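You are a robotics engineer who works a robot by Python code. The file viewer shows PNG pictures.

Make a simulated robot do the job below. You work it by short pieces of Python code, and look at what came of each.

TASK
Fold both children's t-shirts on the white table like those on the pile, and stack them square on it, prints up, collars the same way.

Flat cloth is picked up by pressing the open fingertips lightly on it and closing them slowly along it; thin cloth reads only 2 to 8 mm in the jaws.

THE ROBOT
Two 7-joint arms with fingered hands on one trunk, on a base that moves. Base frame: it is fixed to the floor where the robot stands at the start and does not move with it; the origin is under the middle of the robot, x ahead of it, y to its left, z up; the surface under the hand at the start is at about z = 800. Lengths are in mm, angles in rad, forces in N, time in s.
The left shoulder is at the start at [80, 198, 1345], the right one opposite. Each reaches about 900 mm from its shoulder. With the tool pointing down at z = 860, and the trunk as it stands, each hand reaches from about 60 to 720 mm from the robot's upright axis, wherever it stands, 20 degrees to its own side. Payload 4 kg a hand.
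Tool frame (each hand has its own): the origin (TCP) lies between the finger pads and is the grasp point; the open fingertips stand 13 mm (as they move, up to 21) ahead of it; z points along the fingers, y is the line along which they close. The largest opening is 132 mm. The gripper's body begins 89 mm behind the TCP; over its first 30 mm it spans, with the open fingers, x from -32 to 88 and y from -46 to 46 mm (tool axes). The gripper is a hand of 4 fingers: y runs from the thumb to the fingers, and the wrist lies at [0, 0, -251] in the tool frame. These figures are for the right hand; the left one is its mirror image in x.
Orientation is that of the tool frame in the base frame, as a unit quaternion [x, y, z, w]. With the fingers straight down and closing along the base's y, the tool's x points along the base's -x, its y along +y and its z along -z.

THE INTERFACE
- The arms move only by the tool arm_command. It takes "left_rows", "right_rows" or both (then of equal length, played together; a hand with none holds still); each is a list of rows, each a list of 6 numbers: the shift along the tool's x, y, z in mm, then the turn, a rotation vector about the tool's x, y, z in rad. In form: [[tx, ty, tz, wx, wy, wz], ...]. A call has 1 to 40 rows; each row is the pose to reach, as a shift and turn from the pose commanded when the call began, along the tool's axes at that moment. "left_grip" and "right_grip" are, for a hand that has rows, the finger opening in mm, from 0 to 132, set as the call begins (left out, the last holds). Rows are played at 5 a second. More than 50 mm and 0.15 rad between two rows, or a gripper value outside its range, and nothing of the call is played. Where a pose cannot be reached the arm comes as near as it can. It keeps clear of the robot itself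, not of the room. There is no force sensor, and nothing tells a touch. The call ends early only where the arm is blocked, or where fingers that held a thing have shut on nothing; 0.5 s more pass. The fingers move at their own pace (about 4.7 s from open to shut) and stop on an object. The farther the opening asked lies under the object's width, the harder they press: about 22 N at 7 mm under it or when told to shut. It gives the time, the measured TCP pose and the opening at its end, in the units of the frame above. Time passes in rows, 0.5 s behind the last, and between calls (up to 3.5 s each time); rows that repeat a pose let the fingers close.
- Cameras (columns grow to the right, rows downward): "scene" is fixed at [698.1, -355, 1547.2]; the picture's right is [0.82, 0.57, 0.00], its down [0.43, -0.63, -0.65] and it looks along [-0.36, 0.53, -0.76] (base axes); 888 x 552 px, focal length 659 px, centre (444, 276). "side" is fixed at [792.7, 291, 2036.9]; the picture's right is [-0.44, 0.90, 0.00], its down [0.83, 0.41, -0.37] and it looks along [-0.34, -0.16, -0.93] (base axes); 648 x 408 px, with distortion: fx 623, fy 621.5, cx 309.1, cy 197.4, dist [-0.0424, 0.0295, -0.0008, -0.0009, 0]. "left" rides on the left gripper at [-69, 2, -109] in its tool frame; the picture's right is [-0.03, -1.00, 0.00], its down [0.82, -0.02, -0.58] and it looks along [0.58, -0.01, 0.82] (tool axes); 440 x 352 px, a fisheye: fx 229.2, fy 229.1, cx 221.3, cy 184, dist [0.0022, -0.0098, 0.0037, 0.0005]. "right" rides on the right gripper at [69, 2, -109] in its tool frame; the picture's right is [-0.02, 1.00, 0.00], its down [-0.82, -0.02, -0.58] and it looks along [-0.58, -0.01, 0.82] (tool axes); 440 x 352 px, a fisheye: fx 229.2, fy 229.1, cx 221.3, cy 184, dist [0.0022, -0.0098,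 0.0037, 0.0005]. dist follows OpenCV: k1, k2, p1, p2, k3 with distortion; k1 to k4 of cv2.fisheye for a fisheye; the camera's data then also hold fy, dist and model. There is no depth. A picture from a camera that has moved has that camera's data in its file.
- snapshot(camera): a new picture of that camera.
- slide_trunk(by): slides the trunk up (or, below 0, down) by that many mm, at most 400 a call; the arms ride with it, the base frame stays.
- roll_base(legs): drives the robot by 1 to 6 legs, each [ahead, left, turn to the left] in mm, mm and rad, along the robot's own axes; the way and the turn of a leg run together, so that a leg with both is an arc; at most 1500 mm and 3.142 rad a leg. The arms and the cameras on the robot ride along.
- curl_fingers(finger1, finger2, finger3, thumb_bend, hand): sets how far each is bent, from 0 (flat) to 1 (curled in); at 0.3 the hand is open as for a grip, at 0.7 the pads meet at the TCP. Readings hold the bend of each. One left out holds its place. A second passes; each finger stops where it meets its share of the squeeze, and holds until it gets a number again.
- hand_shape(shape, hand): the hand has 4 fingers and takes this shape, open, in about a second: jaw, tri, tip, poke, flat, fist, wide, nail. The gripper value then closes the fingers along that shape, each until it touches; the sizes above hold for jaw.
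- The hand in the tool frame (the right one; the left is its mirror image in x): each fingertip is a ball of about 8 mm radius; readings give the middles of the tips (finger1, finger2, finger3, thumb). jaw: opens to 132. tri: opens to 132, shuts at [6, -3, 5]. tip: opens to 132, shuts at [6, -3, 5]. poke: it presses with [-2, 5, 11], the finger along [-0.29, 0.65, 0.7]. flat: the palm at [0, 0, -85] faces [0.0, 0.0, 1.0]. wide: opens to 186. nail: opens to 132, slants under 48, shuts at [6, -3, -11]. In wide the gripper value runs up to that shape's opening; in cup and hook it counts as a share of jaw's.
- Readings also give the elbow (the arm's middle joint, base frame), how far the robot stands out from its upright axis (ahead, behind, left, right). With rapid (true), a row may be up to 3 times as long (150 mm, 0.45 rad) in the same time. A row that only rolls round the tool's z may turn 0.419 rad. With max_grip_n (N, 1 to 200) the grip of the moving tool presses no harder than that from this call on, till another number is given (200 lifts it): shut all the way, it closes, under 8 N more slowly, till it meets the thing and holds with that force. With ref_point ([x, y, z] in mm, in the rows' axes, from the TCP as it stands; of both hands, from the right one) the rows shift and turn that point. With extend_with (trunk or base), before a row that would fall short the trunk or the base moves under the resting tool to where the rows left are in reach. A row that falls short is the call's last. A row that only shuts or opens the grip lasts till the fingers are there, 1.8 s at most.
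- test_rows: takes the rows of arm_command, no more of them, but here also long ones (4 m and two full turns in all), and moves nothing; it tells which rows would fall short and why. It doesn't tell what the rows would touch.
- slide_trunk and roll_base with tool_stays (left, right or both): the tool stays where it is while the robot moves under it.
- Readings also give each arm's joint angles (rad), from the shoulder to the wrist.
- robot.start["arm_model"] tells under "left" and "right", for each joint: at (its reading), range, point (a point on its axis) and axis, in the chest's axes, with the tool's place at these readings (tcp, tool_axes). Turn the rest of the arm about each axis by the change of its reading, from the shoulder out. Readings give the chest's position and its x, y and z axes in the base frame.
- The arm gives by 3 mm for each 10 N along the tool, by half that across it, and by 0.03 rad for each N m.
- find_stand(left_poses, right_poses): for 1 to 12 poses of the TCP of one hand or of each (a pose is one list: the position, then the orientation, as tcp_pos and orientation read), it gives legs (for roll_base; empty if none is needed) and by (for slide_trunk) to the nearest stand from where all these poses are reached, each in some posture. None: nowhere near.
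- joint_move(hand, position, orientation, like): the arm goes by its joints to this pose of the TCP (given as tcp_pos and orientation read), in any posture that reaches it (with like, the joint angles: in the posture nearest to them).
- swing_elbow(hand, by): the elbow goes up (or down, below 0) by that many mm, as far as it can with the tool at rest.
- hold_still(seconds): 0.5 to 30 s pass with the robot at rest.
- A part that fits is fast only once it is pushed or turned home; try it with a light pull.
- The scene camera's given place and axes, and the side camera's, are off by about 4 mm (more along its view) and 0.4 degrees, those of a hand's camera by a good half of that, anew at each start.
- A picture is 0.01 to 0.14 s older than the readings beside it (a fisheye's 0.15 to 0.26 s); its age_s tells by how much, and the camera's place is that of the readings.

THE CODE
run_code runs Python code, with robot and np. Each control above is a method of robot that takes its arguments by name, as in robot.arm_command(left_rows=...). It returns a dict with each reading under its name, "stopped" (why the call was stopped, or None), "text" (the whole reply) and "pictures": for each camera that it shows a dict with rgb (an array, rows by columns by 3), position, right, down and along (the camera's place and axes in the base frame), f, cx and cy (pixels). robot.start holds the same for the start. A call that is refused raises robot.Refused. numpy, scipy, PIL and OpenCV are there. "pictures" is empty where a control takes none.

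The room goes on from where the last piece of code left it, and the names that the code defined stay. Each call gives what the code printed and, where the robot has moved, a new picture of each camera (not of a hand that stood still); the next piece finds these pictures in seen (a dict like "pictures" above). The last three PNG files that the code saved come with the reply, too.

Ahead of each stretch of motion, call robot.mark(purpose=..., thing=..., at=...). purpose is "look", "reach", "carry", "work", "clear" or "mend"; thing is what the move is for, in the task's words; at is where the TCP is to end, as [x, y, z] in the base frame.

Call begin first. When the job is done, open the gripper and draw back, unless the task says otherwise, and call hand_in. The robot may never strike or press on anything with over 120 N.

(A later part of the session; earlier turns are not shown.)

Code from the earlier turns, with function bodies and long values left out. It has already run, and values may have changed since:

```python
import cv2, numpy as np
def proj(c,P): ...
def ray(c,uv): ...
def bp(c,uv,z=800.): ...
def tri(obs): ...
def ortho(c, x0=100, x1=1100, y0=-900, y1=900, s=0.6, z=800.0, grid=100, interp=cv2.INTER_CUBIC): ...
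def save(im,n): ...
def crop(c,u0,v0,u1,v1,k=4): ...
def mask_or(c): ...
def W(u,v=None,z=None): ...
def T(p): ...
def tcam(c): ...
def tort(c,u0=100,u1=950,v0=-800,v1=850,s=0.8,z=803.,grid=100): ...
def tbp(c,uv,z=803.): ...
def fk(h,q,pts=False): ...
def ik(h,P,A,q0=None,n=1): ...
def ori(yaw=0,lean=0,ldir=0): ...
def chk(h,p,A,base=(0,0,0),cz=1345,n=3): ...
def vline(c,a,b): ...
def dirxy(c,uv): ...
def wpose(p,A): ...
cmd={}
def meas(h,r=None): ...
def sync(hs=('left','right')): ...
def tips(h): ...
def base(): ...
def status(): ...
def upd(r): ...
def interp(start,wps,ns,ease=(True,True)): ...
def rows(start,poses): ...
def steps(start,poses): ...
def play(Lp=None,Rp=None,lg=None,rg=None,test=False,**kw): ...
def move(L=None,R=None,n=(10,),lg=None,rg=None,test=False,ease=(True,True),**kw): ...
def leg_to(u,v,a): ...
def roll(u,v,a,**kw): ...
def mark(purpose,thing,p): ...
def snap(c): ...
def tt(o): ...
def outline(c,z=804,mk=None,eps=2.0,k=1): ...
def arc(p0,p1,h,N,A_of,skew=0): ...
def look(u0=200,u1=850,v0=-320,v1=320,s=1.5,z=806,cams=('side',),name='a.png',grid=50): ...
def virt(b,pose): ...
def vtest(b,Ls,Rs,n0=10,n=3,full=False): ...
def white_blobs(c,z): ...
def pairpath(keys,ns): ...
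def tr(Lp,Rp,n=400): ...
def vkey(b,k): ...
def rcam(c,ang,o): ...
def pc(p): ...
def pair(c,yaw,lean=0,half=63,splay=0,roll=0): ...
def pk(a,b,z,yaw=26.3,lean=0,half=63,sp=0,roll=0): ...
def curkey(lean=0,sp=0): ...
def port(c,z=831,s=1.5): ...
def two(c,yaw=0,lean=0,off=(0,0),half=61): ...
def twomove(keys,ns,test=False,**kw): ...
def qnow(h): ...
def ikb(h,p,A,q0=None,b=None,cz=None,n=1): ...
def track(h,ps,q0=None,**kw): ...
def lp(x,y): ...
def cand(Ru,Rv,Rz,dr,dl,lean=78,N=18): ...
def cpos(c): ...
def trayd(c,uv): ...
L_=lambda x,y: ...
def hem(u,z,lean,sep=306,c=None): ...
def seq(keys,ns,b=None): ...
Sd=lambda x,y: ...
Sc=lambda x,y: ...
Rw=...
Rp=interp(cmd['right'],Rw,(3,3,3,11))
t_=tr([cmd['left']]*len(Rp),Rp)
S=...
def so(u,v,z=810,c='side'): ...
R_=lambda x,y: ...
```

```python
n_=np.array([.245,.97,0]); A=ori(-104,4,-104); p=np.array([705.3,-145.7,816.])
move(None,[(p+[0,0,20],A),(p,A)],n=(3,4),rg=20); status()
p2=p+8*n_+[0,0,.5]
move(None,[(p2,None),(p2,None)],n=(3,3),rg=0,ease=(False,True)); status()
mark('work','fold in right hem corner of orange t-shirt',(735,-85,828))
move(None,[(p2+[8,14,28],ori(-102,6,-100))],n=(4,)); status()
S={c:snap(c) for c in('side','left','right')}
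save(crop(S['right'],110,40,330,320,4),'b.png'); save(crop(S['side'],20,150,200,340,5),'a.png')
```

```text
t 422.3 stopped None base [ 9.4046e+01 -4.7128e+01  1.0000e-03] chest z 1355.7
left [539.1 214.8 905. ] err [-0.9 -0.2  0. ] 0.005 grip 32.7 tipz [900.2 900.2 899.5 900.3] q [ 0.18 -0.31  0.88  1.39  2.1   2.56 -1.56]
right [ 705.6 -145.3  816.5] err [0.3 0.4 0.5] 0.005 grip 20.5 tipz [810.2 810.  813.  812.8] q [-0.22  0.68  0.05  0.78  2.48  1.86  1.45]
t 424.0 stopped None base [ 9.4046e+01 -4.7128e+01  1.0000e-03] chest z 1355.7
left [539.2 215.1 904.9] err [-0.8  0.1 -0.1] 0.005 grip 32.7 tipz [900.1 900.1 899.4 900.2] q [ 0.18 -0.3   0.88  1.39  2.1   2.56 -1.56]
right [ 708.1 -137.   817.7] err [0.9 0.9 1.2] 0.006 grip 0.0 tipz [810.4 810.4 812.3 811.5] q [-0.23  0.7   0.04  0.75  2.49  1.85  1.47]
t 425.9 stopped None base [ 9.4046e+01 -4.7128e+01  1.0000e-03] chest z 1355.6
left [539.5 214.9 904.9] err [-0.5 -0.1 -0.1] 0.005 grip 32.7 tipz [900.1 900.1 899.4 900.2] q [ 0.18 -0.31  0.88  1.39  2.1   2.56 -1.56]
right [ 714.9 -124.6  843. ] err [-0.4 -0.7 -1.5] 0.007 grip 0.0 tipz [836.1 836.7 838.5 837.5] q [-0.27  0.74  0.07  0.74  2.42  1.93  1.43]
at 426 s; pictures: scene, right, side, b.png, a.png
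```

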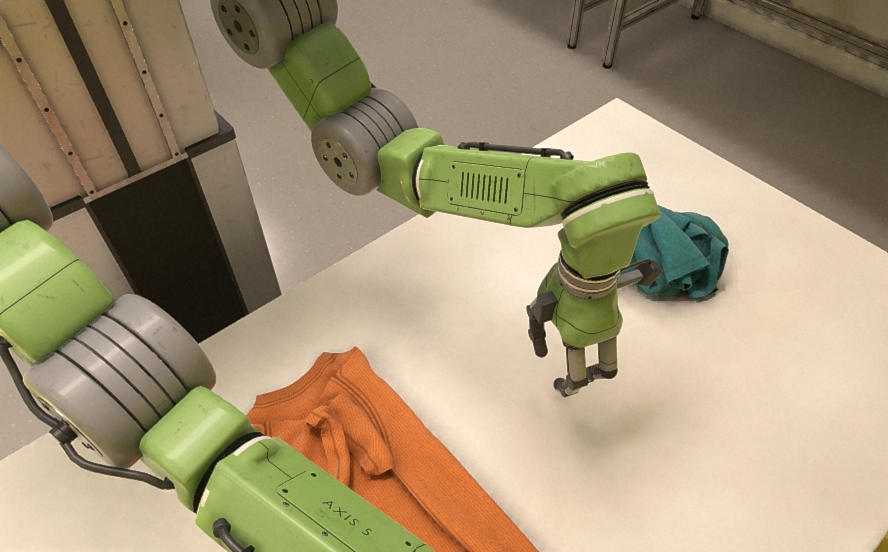

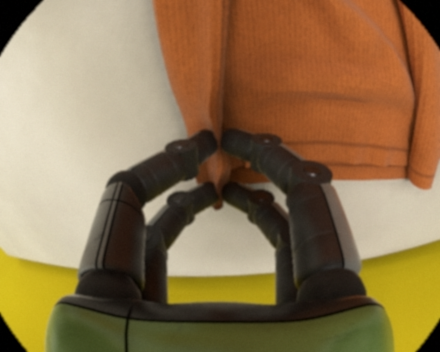

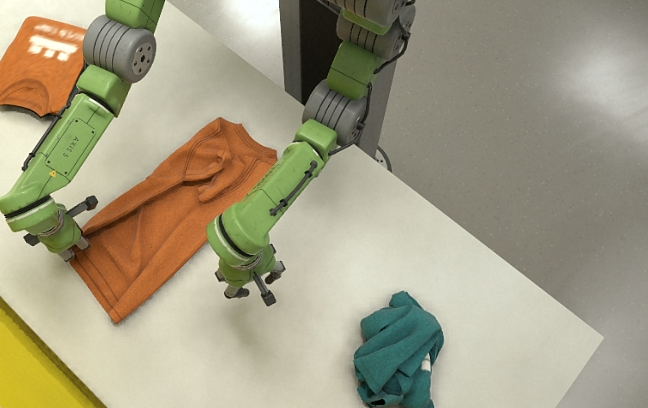

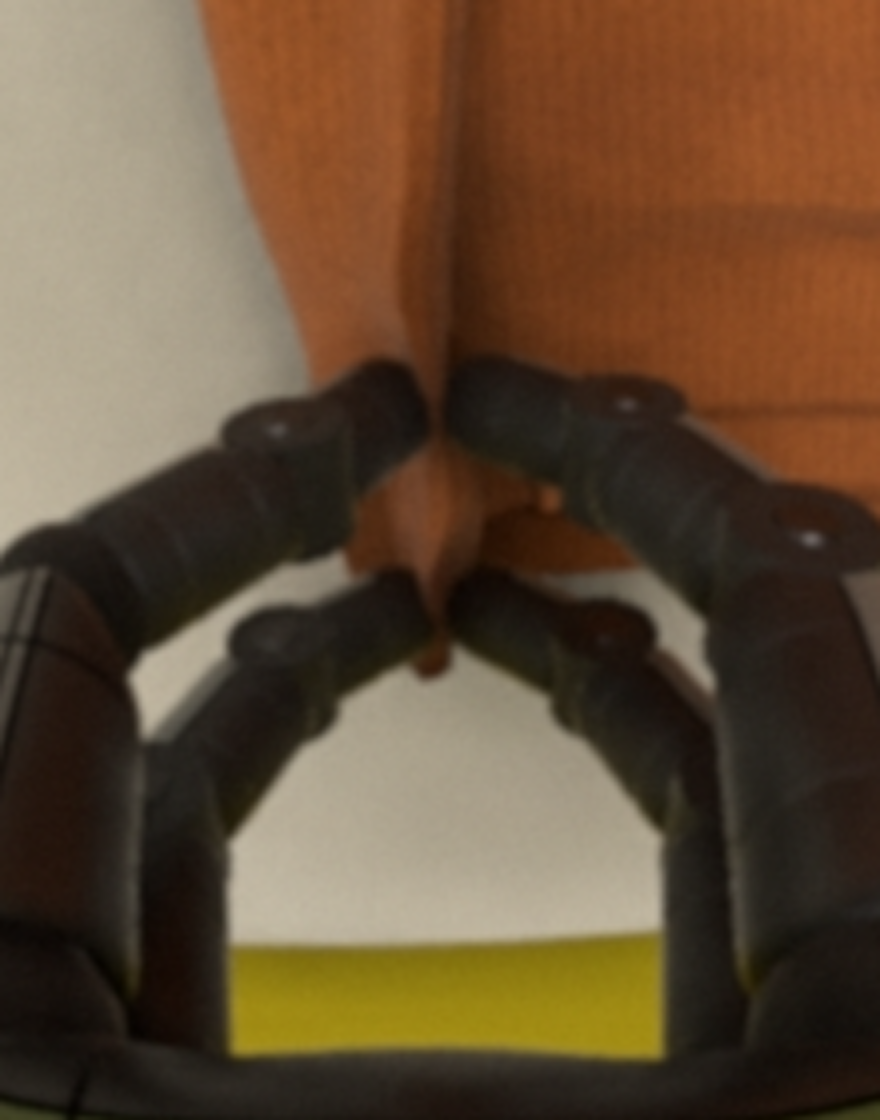

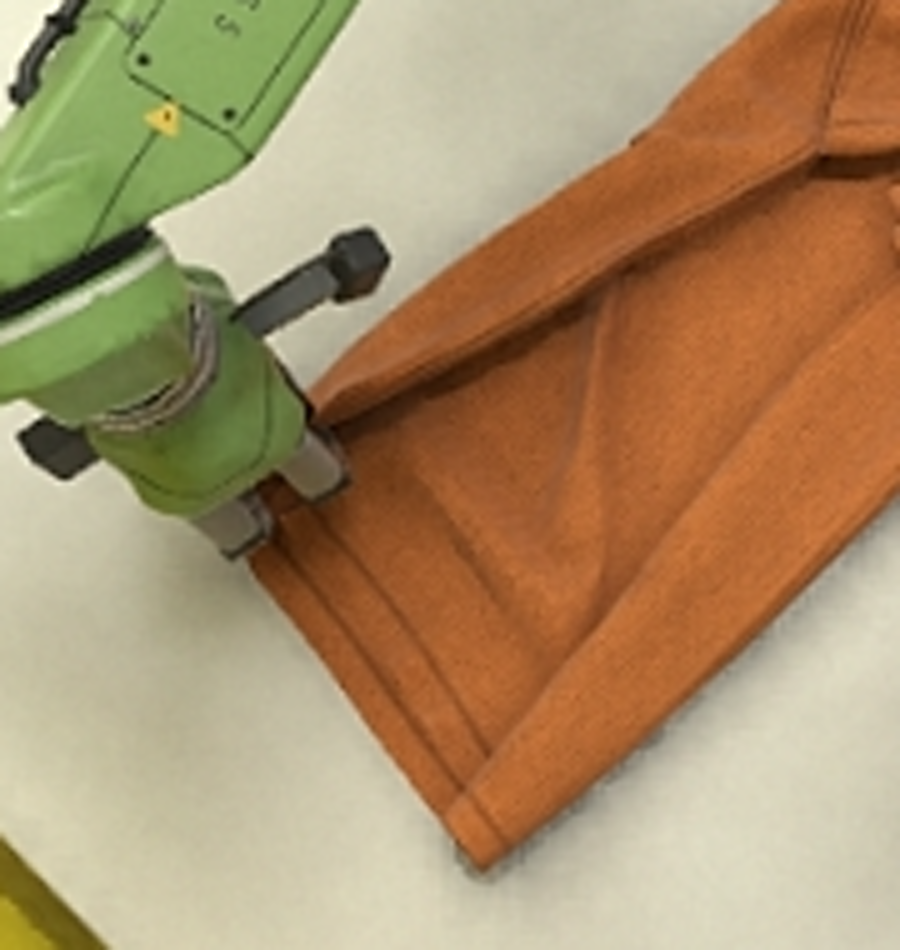

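```python
move(None,[((726,-108,840),ori(-98,9,-60)),((735,-94,826),ori(-94,12,-50))],n=(3,4)); status()
S={c:snap(c) for c in('side','left','right')}
look(250,850,-350,280,1.5,810,('side','right'))
```

```text
t 427.6 stopped None base [ 9.4046e+01 -4.7128e+01  1.0000e-03] chest z 1355.6
left [539.5 215.  904.8] err [-0.5 -0.  -0.2] 0.005 grip 32.7 tipz [900.  900.  899.3 900.1] q [ 0.18 -0.31  0.88  1.39  2.1   2.56 -1.56]
right [735.2 -94.4 824.9] err [ 0.2 -0.4 -1.1] 0.005 grip 0.0 tipz [815.4 820.9 823.2 817.3] q [-0.35  0.76  0.    0.71  2.44  1.68  1.51]
at 428 s; pictures: scene, right, side, a.png
```

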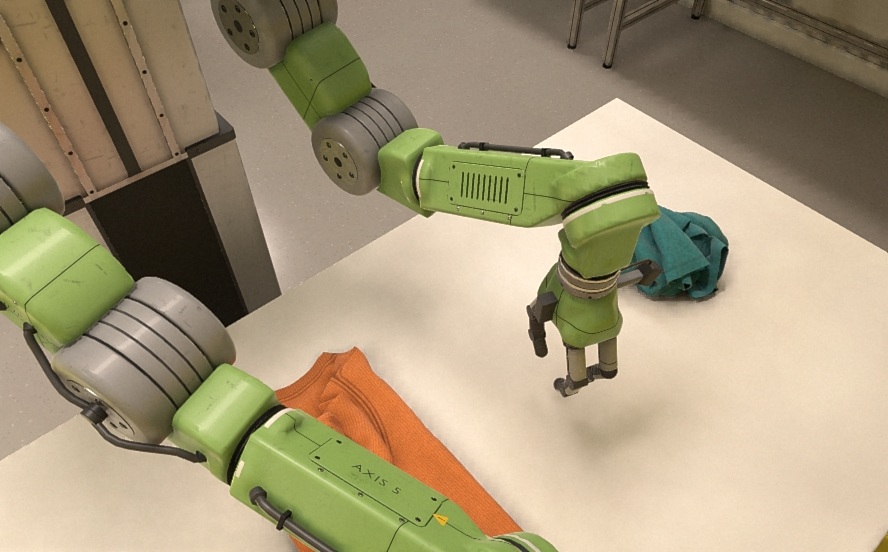

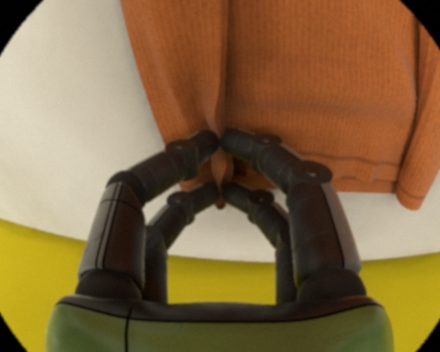

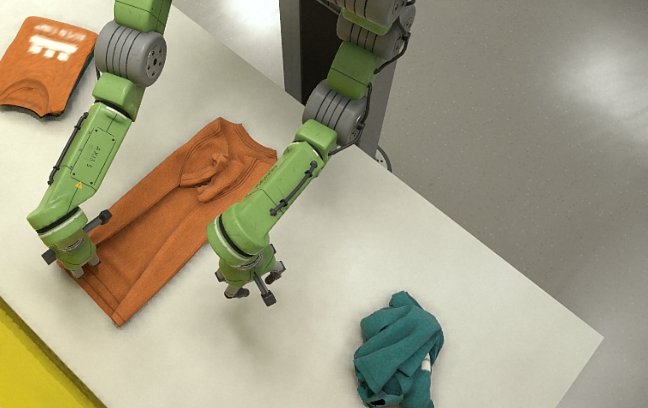

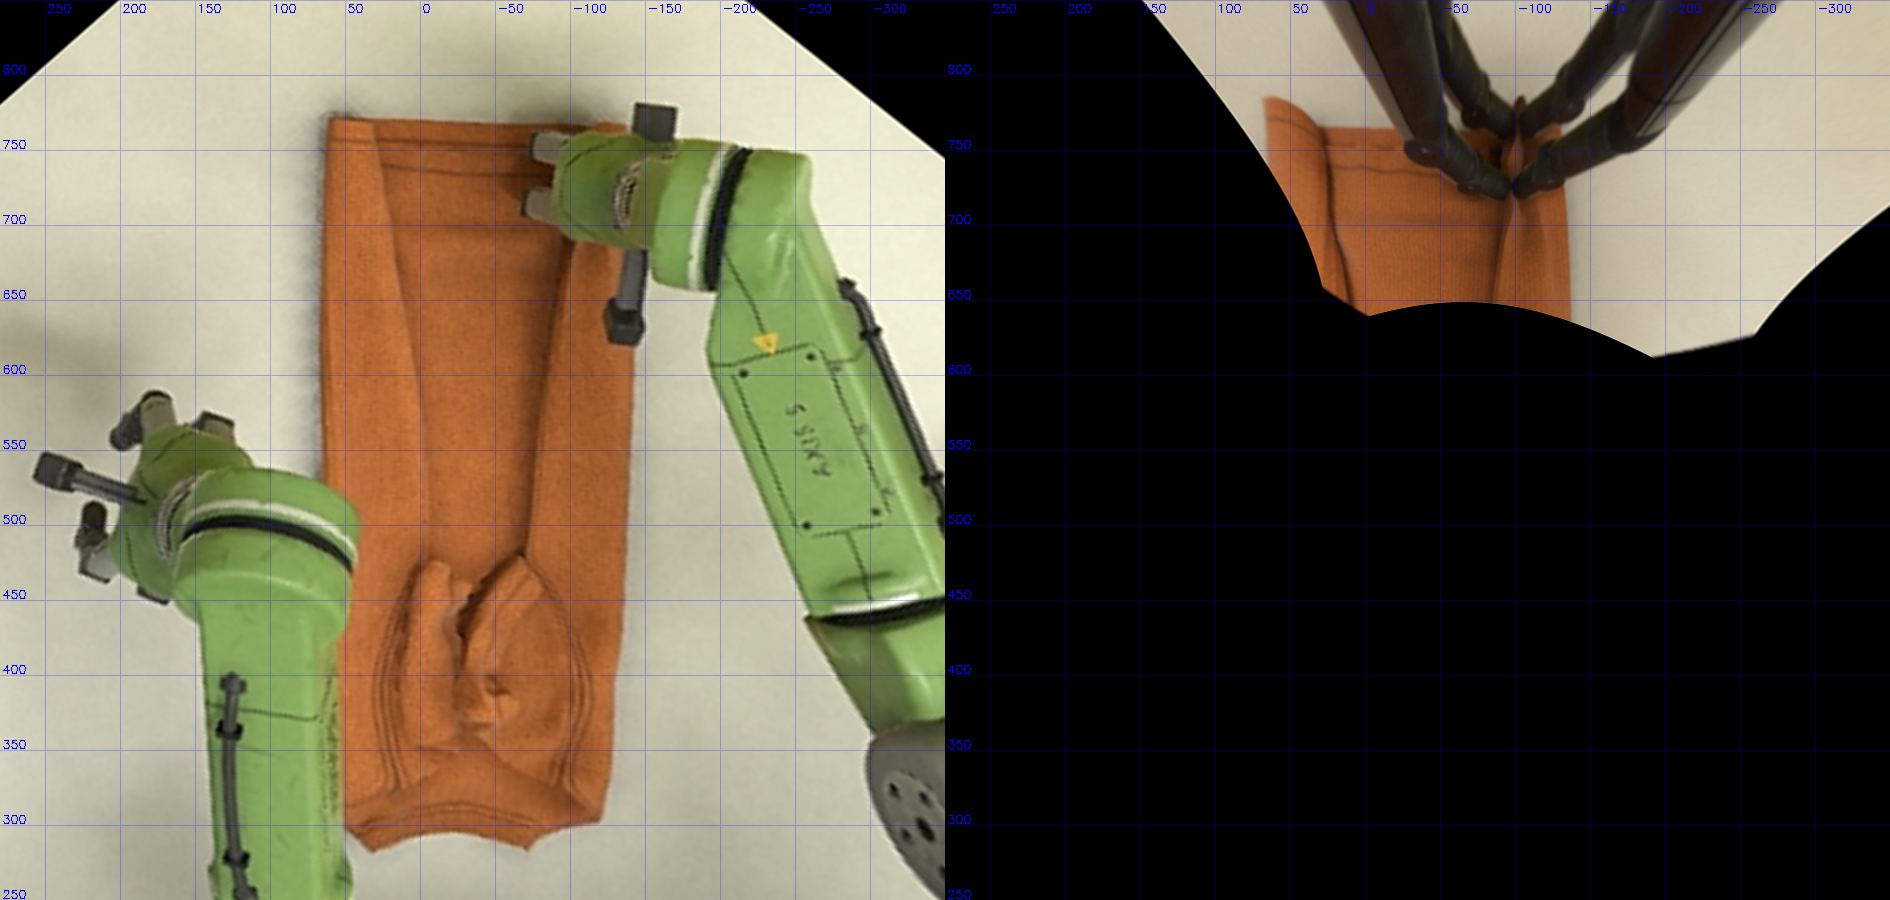

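```python
Rw=[((735,-82,825),ori(-94,12,-45)),((734,-56,826),ori(-94,11,-30)),((722,-52,870),ori(-92,8,-15)),((420,-150,880),ori(-100))]
Rp=interp(cmd['right'],Rw,(4,3,3,11))
t_=tr([cmd['left']]*len(Rp),Rp); print(t_,steps(cmd['right'],Rp))
if 'short' not in t_:
    mark('clear','orange t-shirt, right hem corner',(420,-150,880))
    play(None,Rp,rg=24); status(); look(250,850,-350,280,1.5,810,('side','scene'))
    S={c:snap(c) for c in('side','scene','right')}
    save(crop(S['scene'],220,335,440,552,5),'b.png')
```

```text
every row is in reach (np.float64(40.67207106454697), 0.03070204551106345)
t 433.0 stopped None base [ 9.4046e+01 -4.7128e+01  1.0000e-03] chest z 1355.6
left [539.5 214.5 904.9] err [-0.5 -0.5 -0.1] 0.005 grip 32.7 tipz [900.1 900.1 899.4 900.2] q [ 0.18 -0.3   0.88  1.38  2.1   2.56 -1.56]
right [ 420.2 -149.5  879. ] err [ 0.2  0.5 -1. ] 0.005 grip 24.4 tipz [874.3 874.4 873.9 874.5] q [-0.38 -0.52  0.6   1.88  2.08  2.59  1.07]
at 433 s; pictures: scene, right, side, a.png, b.png
```

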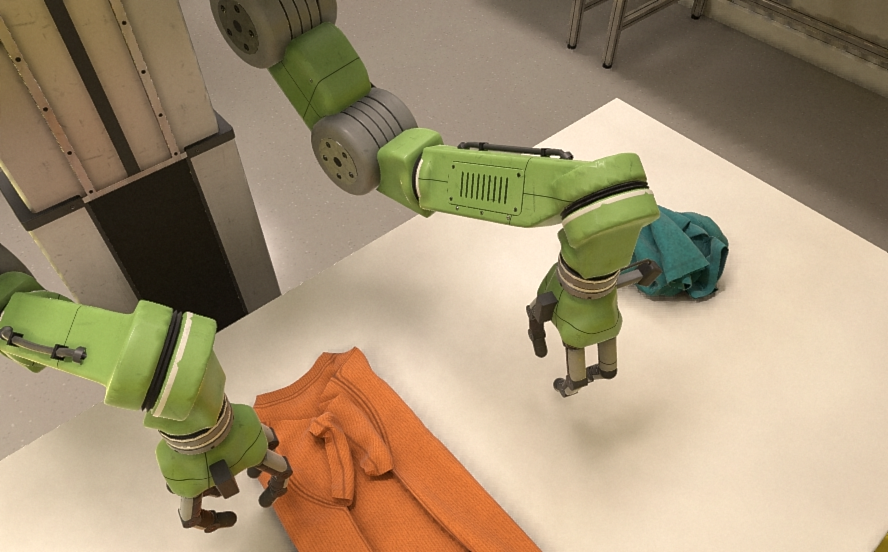

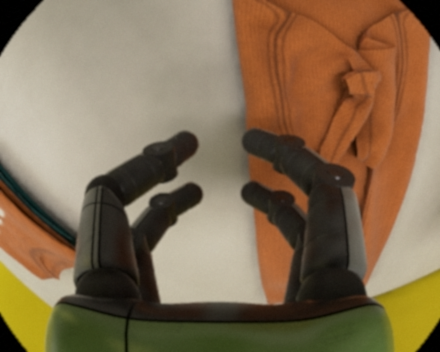

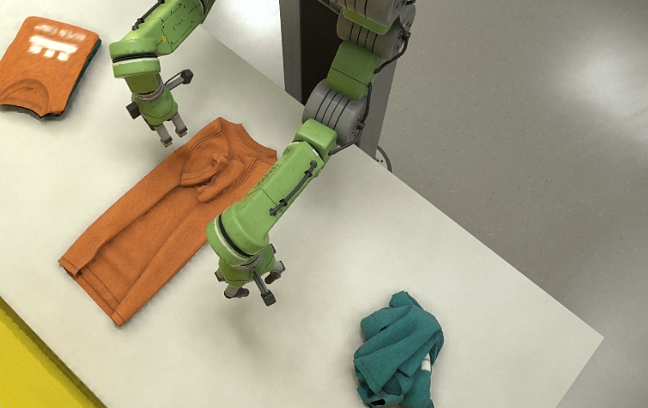

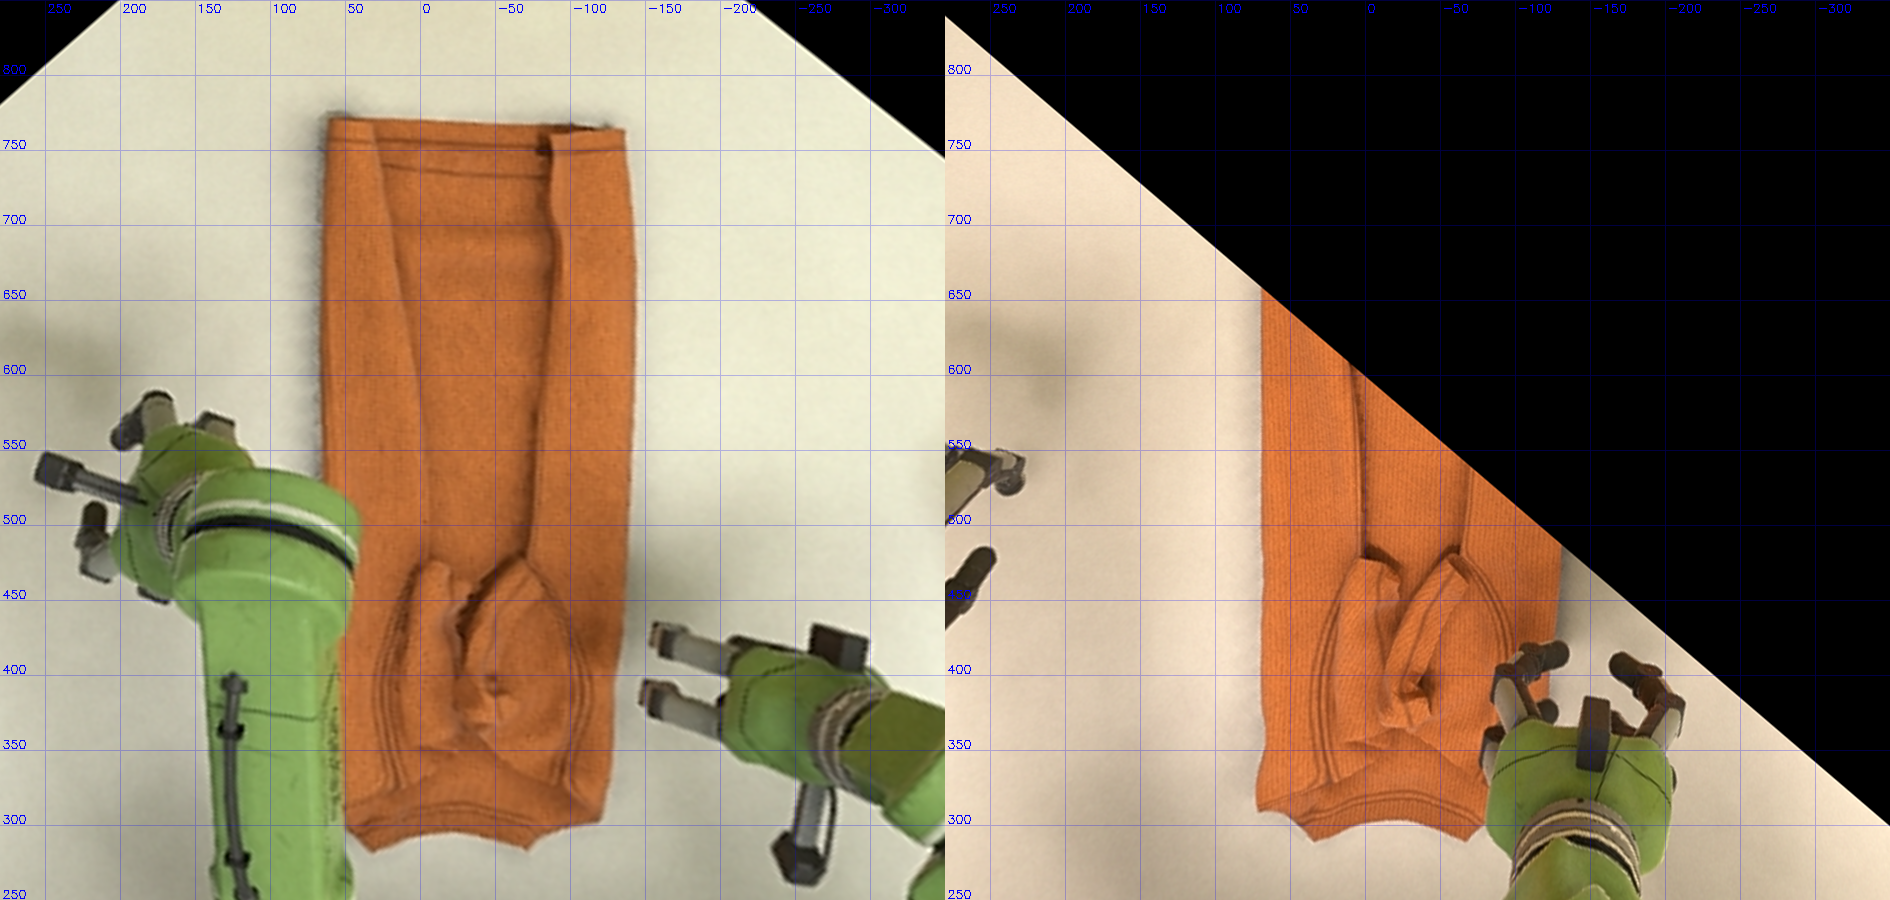

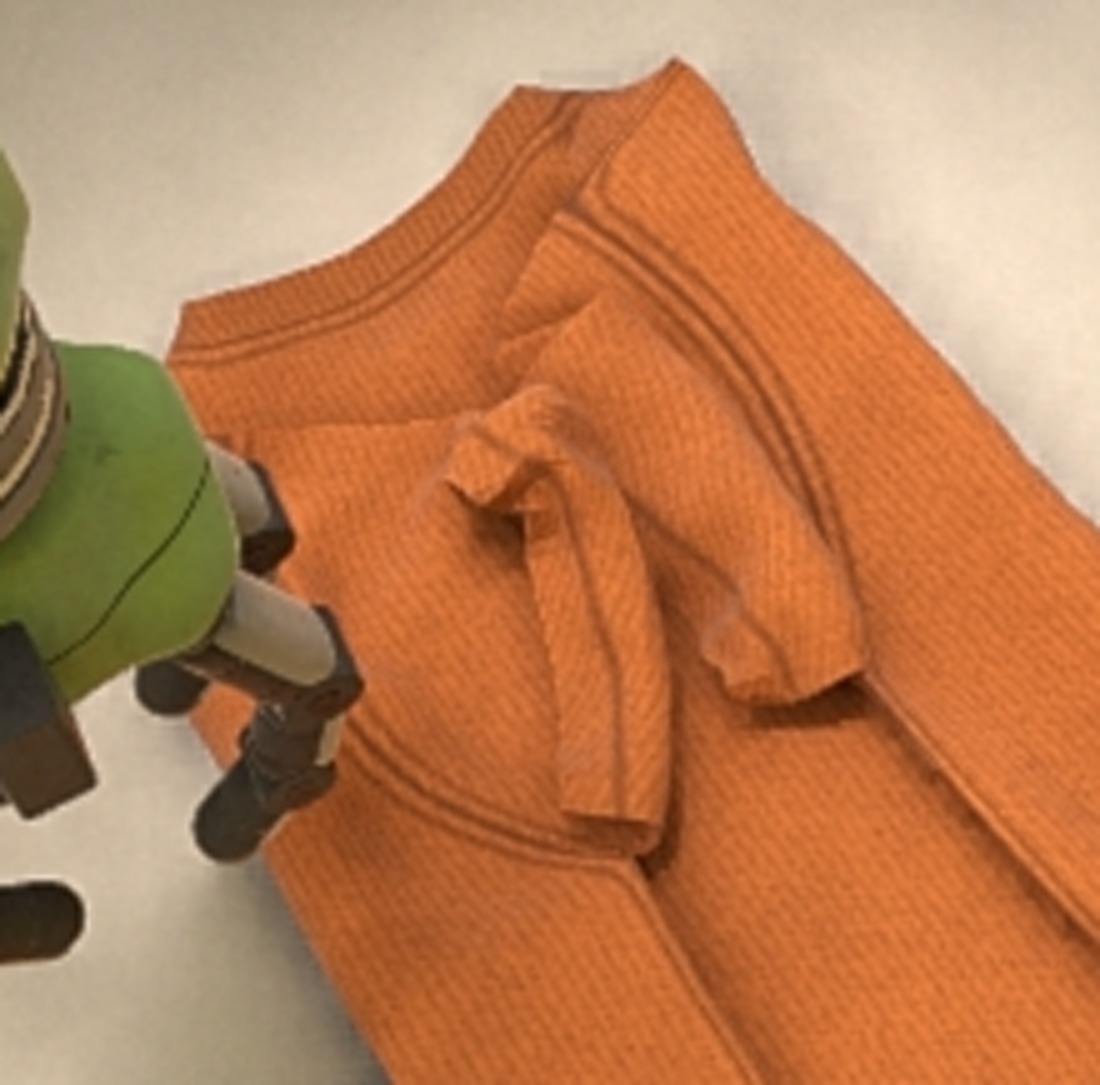

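```python
Rw=[((418,-85,846),ori(-102)),((414,-62,829),ori(-103)),((402,12,830),ori(-103)),((385,0,872),ori(-80)),((335,-95,880),ori(-25))]
Rp=interp(cmd['right'],Rw,(4,2,6,4,8))
t_=tr([cmd['left']]*len(Rp),Rp); print(t_,steps(cmd['right'],Rp))
ks=[(326,-24,850,-2,0,63,0,0),(326,-24,816,-2,0,63,0,0),(400,-26,950,-2,0,63,0,0),(540,-30,990,-2,0,63,0,0),(680,-34,925,-2,0,63,0,0),(736,-36,842,-2,0,63,0,0),(800,-38,836,-2,-15,63,0,0)]
ps=[pair(k[:3],*k[3:]) for k in ks]
print(vtest(base(),[p[0] for p in ps],[p[1] for p in ps],12,4))
```

```text
every row is in reach (np.float64(22.526231033407676), 0.1536374508293971)
every row is in reach
at 433 s; pictures: scene, side
```

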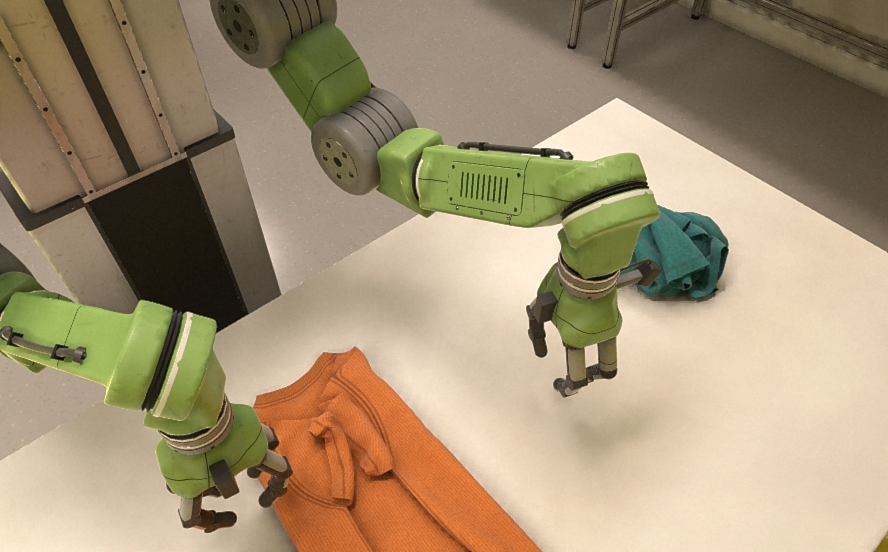

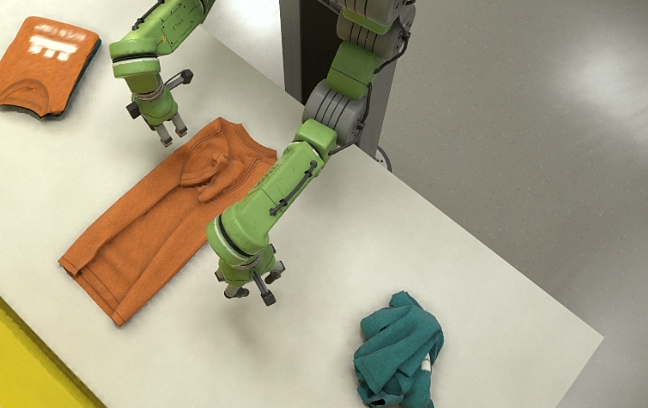

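```python
Rw=[((420,-105,846),ori(-102)),((417,-84,829),ori(-103)),((404,-8,830),ori(-103)),((388,-15,872),ori(-80)),((327,-88,858),ori(-2))]
Rp=interp(cmd['right'],Rw,(4,2,6,4,13))
Lp=interp(cmd['left'],[(None,None),((327,41,858),ori(-2))],(16,13))
t_=tr(Lp,Rp); print(t_,steps(cmd['right'],Rp),steps(cmd['left'],Lp))
if 'short' not in t_:
    mark('reach','orange t-shirt, shoulders',(326,-87,817))
    play(Lp,Rp); status(); look(250,850,-350,280,1.5,810,('side','scene'))
    S={c:snap(c) for c in('side','scene','right','left')}
    save(np.hstack([tort(S[c],260,480,-150,100,3.5,808,20) for c in('left','right')]),'b.png')
```

```text
every row is in reach (np.float64(17.205902882129166), 0.13444581918130732) (np.float64(31.331382453842256), 0.03534827228791257)
t 439.9 stopped None base [ 9.4046e+01 -4.7128e+01  1.0000e-03] chest z 1355.6
left [326.4  40.9 857.9] err [-0.6 -0.1 -0.1] 0.005 grip 32.7 tipz [852.9 853.2 852.6 853.1] q [-0.62 -0.72  0.46  2.12  2.26  2.36 -0.29]
right [327.  -87.  856.3] err [ 0.   1.  -1.7] 0.005 grip 24.4 tipz [851.7 851.8 851.1 851.7] q [-0.81 -0.71  0.67  1.89  2.27  2.35 -0.03]
at 440 s; pictures: scene, right, left, side, a.png, b.png
```

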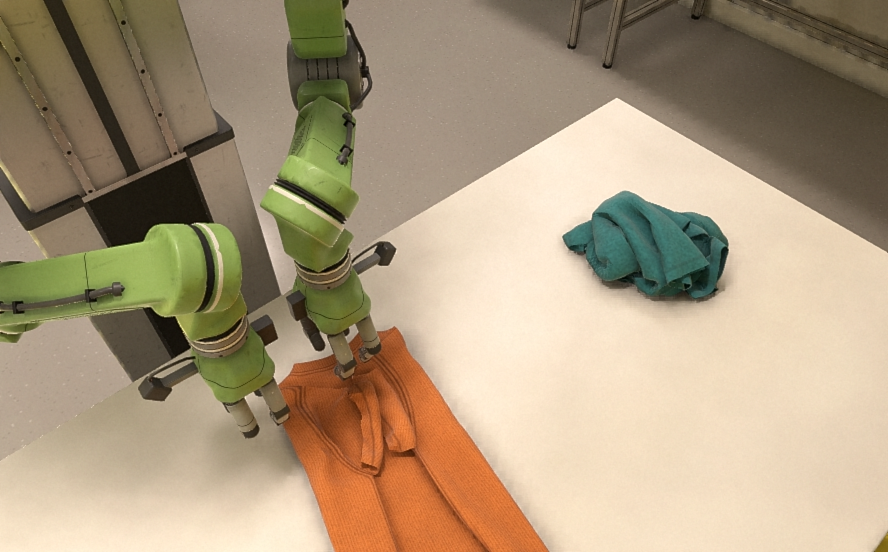

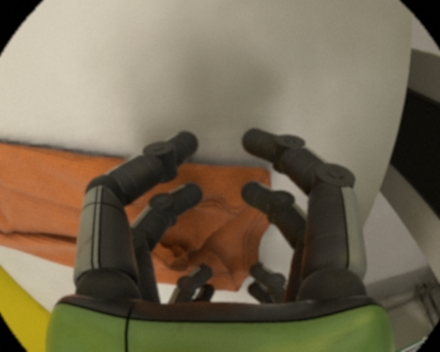

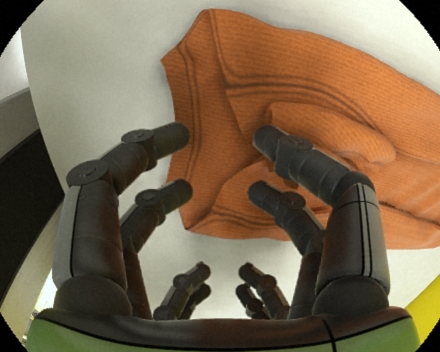

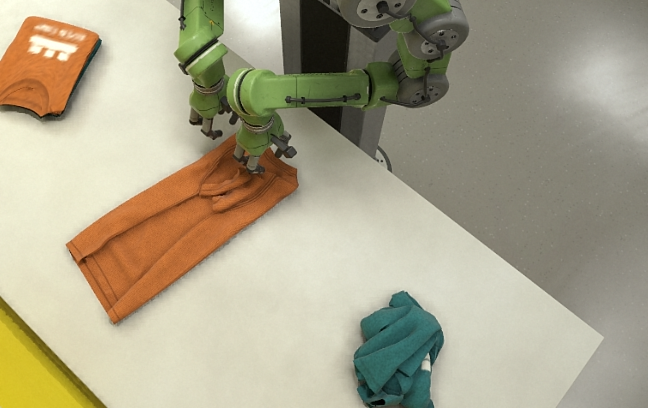

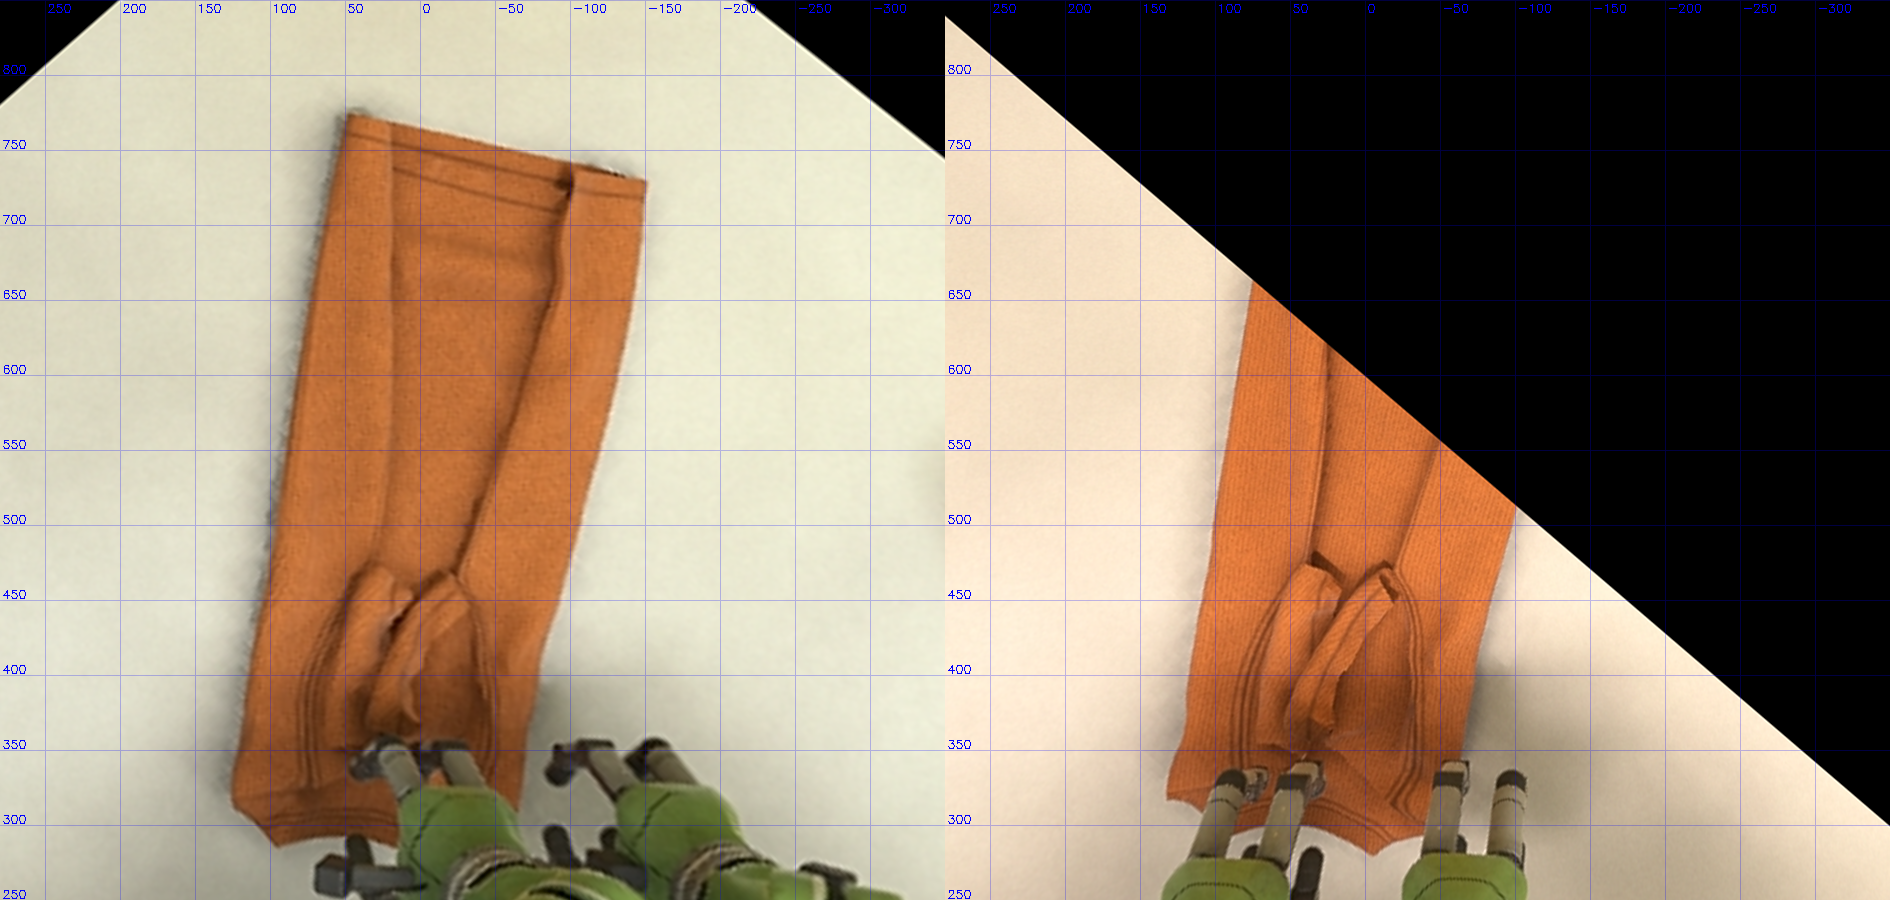

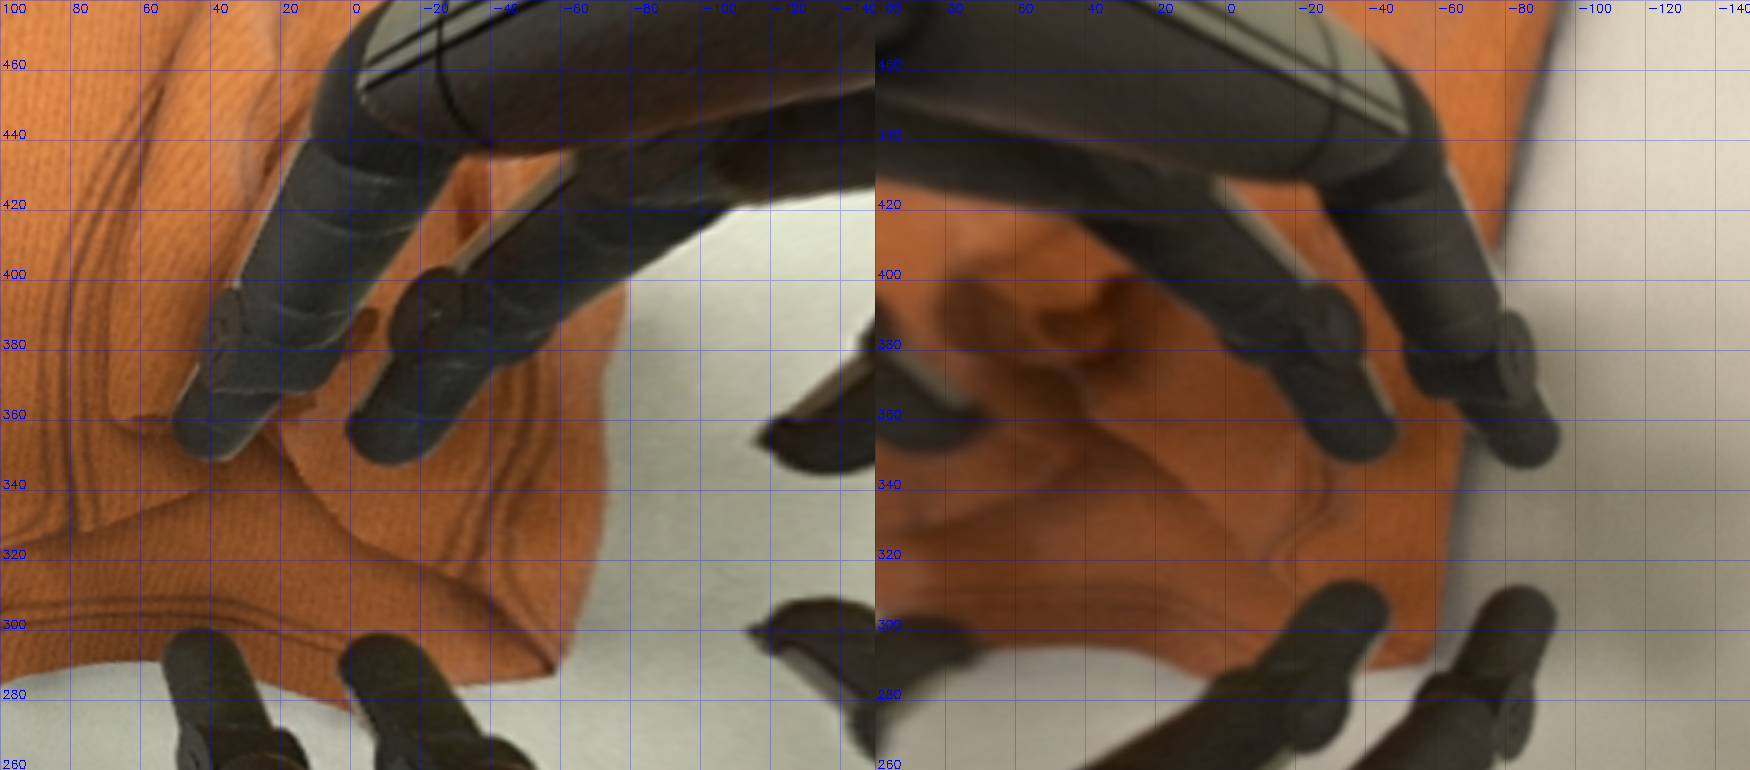

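```python
def pmove(keys,ns,lean0=0,test=False,**kw):
    ps=[pair(k[:3],*k[3:]) for k in keys]
    Lp=interp(cmd['left'],[p[0] for p in ps],ns); Rp=interp(cmd['right'],[p[1] for p in ps],ns)
    t=tr(Lp,Rp); s=np.maximum(steps(cmd['left'],Lp),steps(cmd['right'],Rp)); print(t,s.round(3))
    if not test and t.startswith('every row') and s[0]<=50 and s[1]<=0.15:
        r=play(Lp,Rp,**kw); status(); return not r['stopped']
    return False
ks=[(317,33,848,-8,0,63),(317,33,816,-8,0,63),(390,20,950,-9,0,63),(530,-8,990,-10,0,63),(665,-33,925,-11,0,63),(720,-43,842,-12,0,63),(785,-57,836,-12,-15,63)]
pmove(ks,(5,3,5,5,5,4,4),test=True)
if pmove(ks[:1],(6,),lg=30,rg=30):
    S={c:snap(c) for c in('side','scene','right','left')}
    save(np.hstack([tort(S[c],250,470,-90,160,3.5,808,20) for c in('left','right')]),'b.png')
```

```text
every row is in reach [40.678  0.089]
every row is in reach [14.101  0.024]
t 441.6 stopped None base [ 9.4046e+01 -4.7128e+01  1.0000e-03] chest z 1355.6
left [325.4  95.6 848. ] err [-0.4  0.2  0. ] 0.007 grip 30.7 tipz [842.6 843.7 843.4 842.8] q [-0.33 -0.8   0.44  2.15  2.35  2.23 -0.6 ]
right [308.4 -27.8 846.9] err [ 0.2  1.6 -1.1] 0.006 grip 30.0 tipz [841.  841.7 841.8 841.9] q [-1.03 -0.56  0.61  1.81  2.25  2.36  0.28]
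at 442 s; pictures: scene, right, left, side, b.png
```

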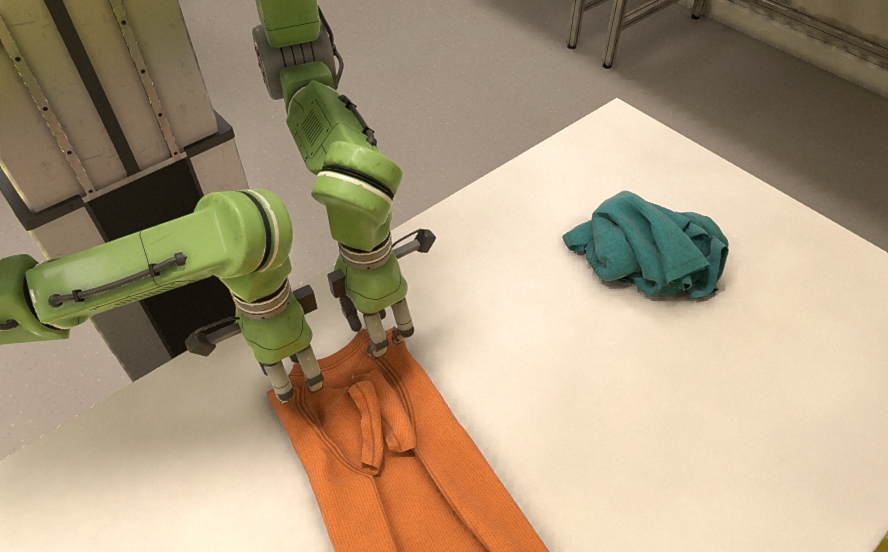

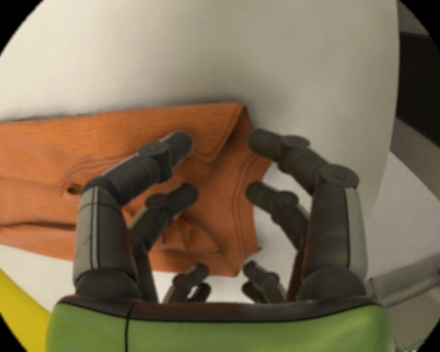

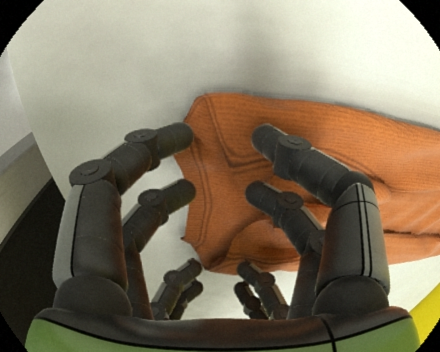

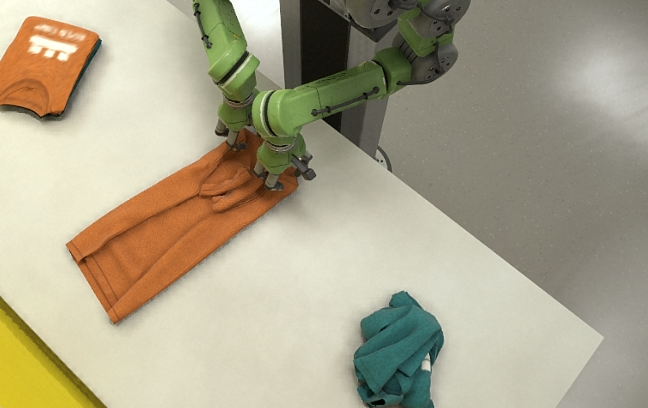

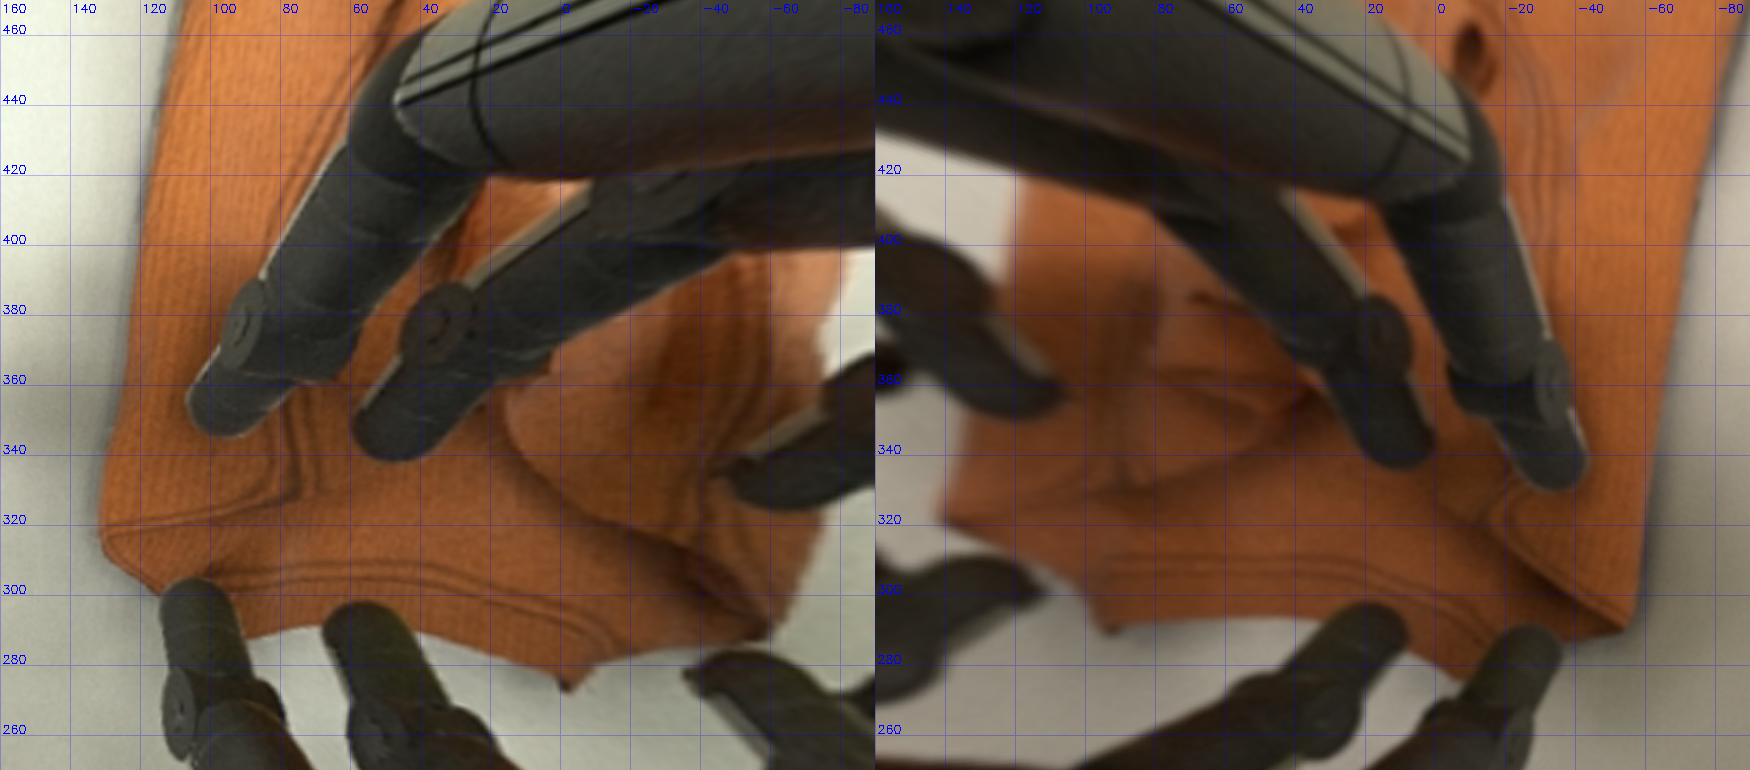

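```python
pmove([(319,34,814.5,-8,0,62.5)],(4,))
c=np.array([319,34,815.5])+13*np.array([.99,-.139,0])
ps=pair(c,-8,0,62.5)
move([ps[0],ps[0]],[ps[1],ps[1]],n=(4,3),lg=0,rg=0,ease=(False,True)); status()
mark('work','fold orange t-shirt in half',(712,-105,842))
pmove([(345,30,870,-8,0,62.5)],(4,))
S={c:snap(c) for c in('side','scene','right','left')}
save(np.hstack([crop(S['left'],110,60,330,320,4),crop(S['right'],110,60,330,320,4)]),'a.png'); save(crop(S['scene'],240,290,460,500,4),'b.png')
```

```text
every row is in reach [10.998  0.   ]
t 442.8 stopped None base [ 9.4072e+01 -4.7224e+01  1.0000e-03] chest z 1356.0
left [328.2  95.2 817.1] err [ 0.5 -0.7  2.6] 0.011 grip 31.0 tipz [811.6 812.5 812.8 812.3] q [-0.33 -0.76  0.36  2.1   2.44  2.09 -0.51]
right [310.1 -26.7 816.3] err [-0.2  1.2  1.8] 0.01 grip 30.7 tipz [810.1 811.  811.6 811.4] q [-1.03 -0.52  0.51  1.78  2.35  2.21  0.38]
t 444.7 stopped None base [ 9.4046e+01 -4.7128e+01  1.0000e-03] chest z 1355.7
left [341.2  93.3 818.5] err [ 0.6 -0.8  3. ] 0.013 grip 0.0 tipz [813.4 811.5 813.1 813.2] q [-0.31 -0.72  0.38  2.07  2.42  2.12 -0.55]
right [323.4 -27.9 817.8] err [0.2 1.8 2.3] 0.008 grip 0.0 tipz [812.1 810.9 811.3 812.9] q [-0.98 -0.5   0.52  1.76  2.35  2.22  0.33]
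every row is in reach [18.365  0.   ]
t 446.0 stopped None base [ 9.4046e+01 -4.7128e+01  1.0000e-03] chest z 1355.6
left [353.   91.6 870.3] err [-0.7 -0.3  0.3] 0.007 grip 0.0 tipz [864.7 864.4 864.8 864.9] q [-0.3  -0.76  0.55  2.09  2.23  2.4  -0.74]
right [336.3 -30.4 868.8] err [ 0.   1.5 -1.2] 0.006 grip 0.0 tipz [862.9 862.3 862.1 864.2] q [-0.93 -0.56  0.7   1.77  2.17  2.47  0.11]
at 446 s; pictures: scene, right, left, side, a.png, b.png
```

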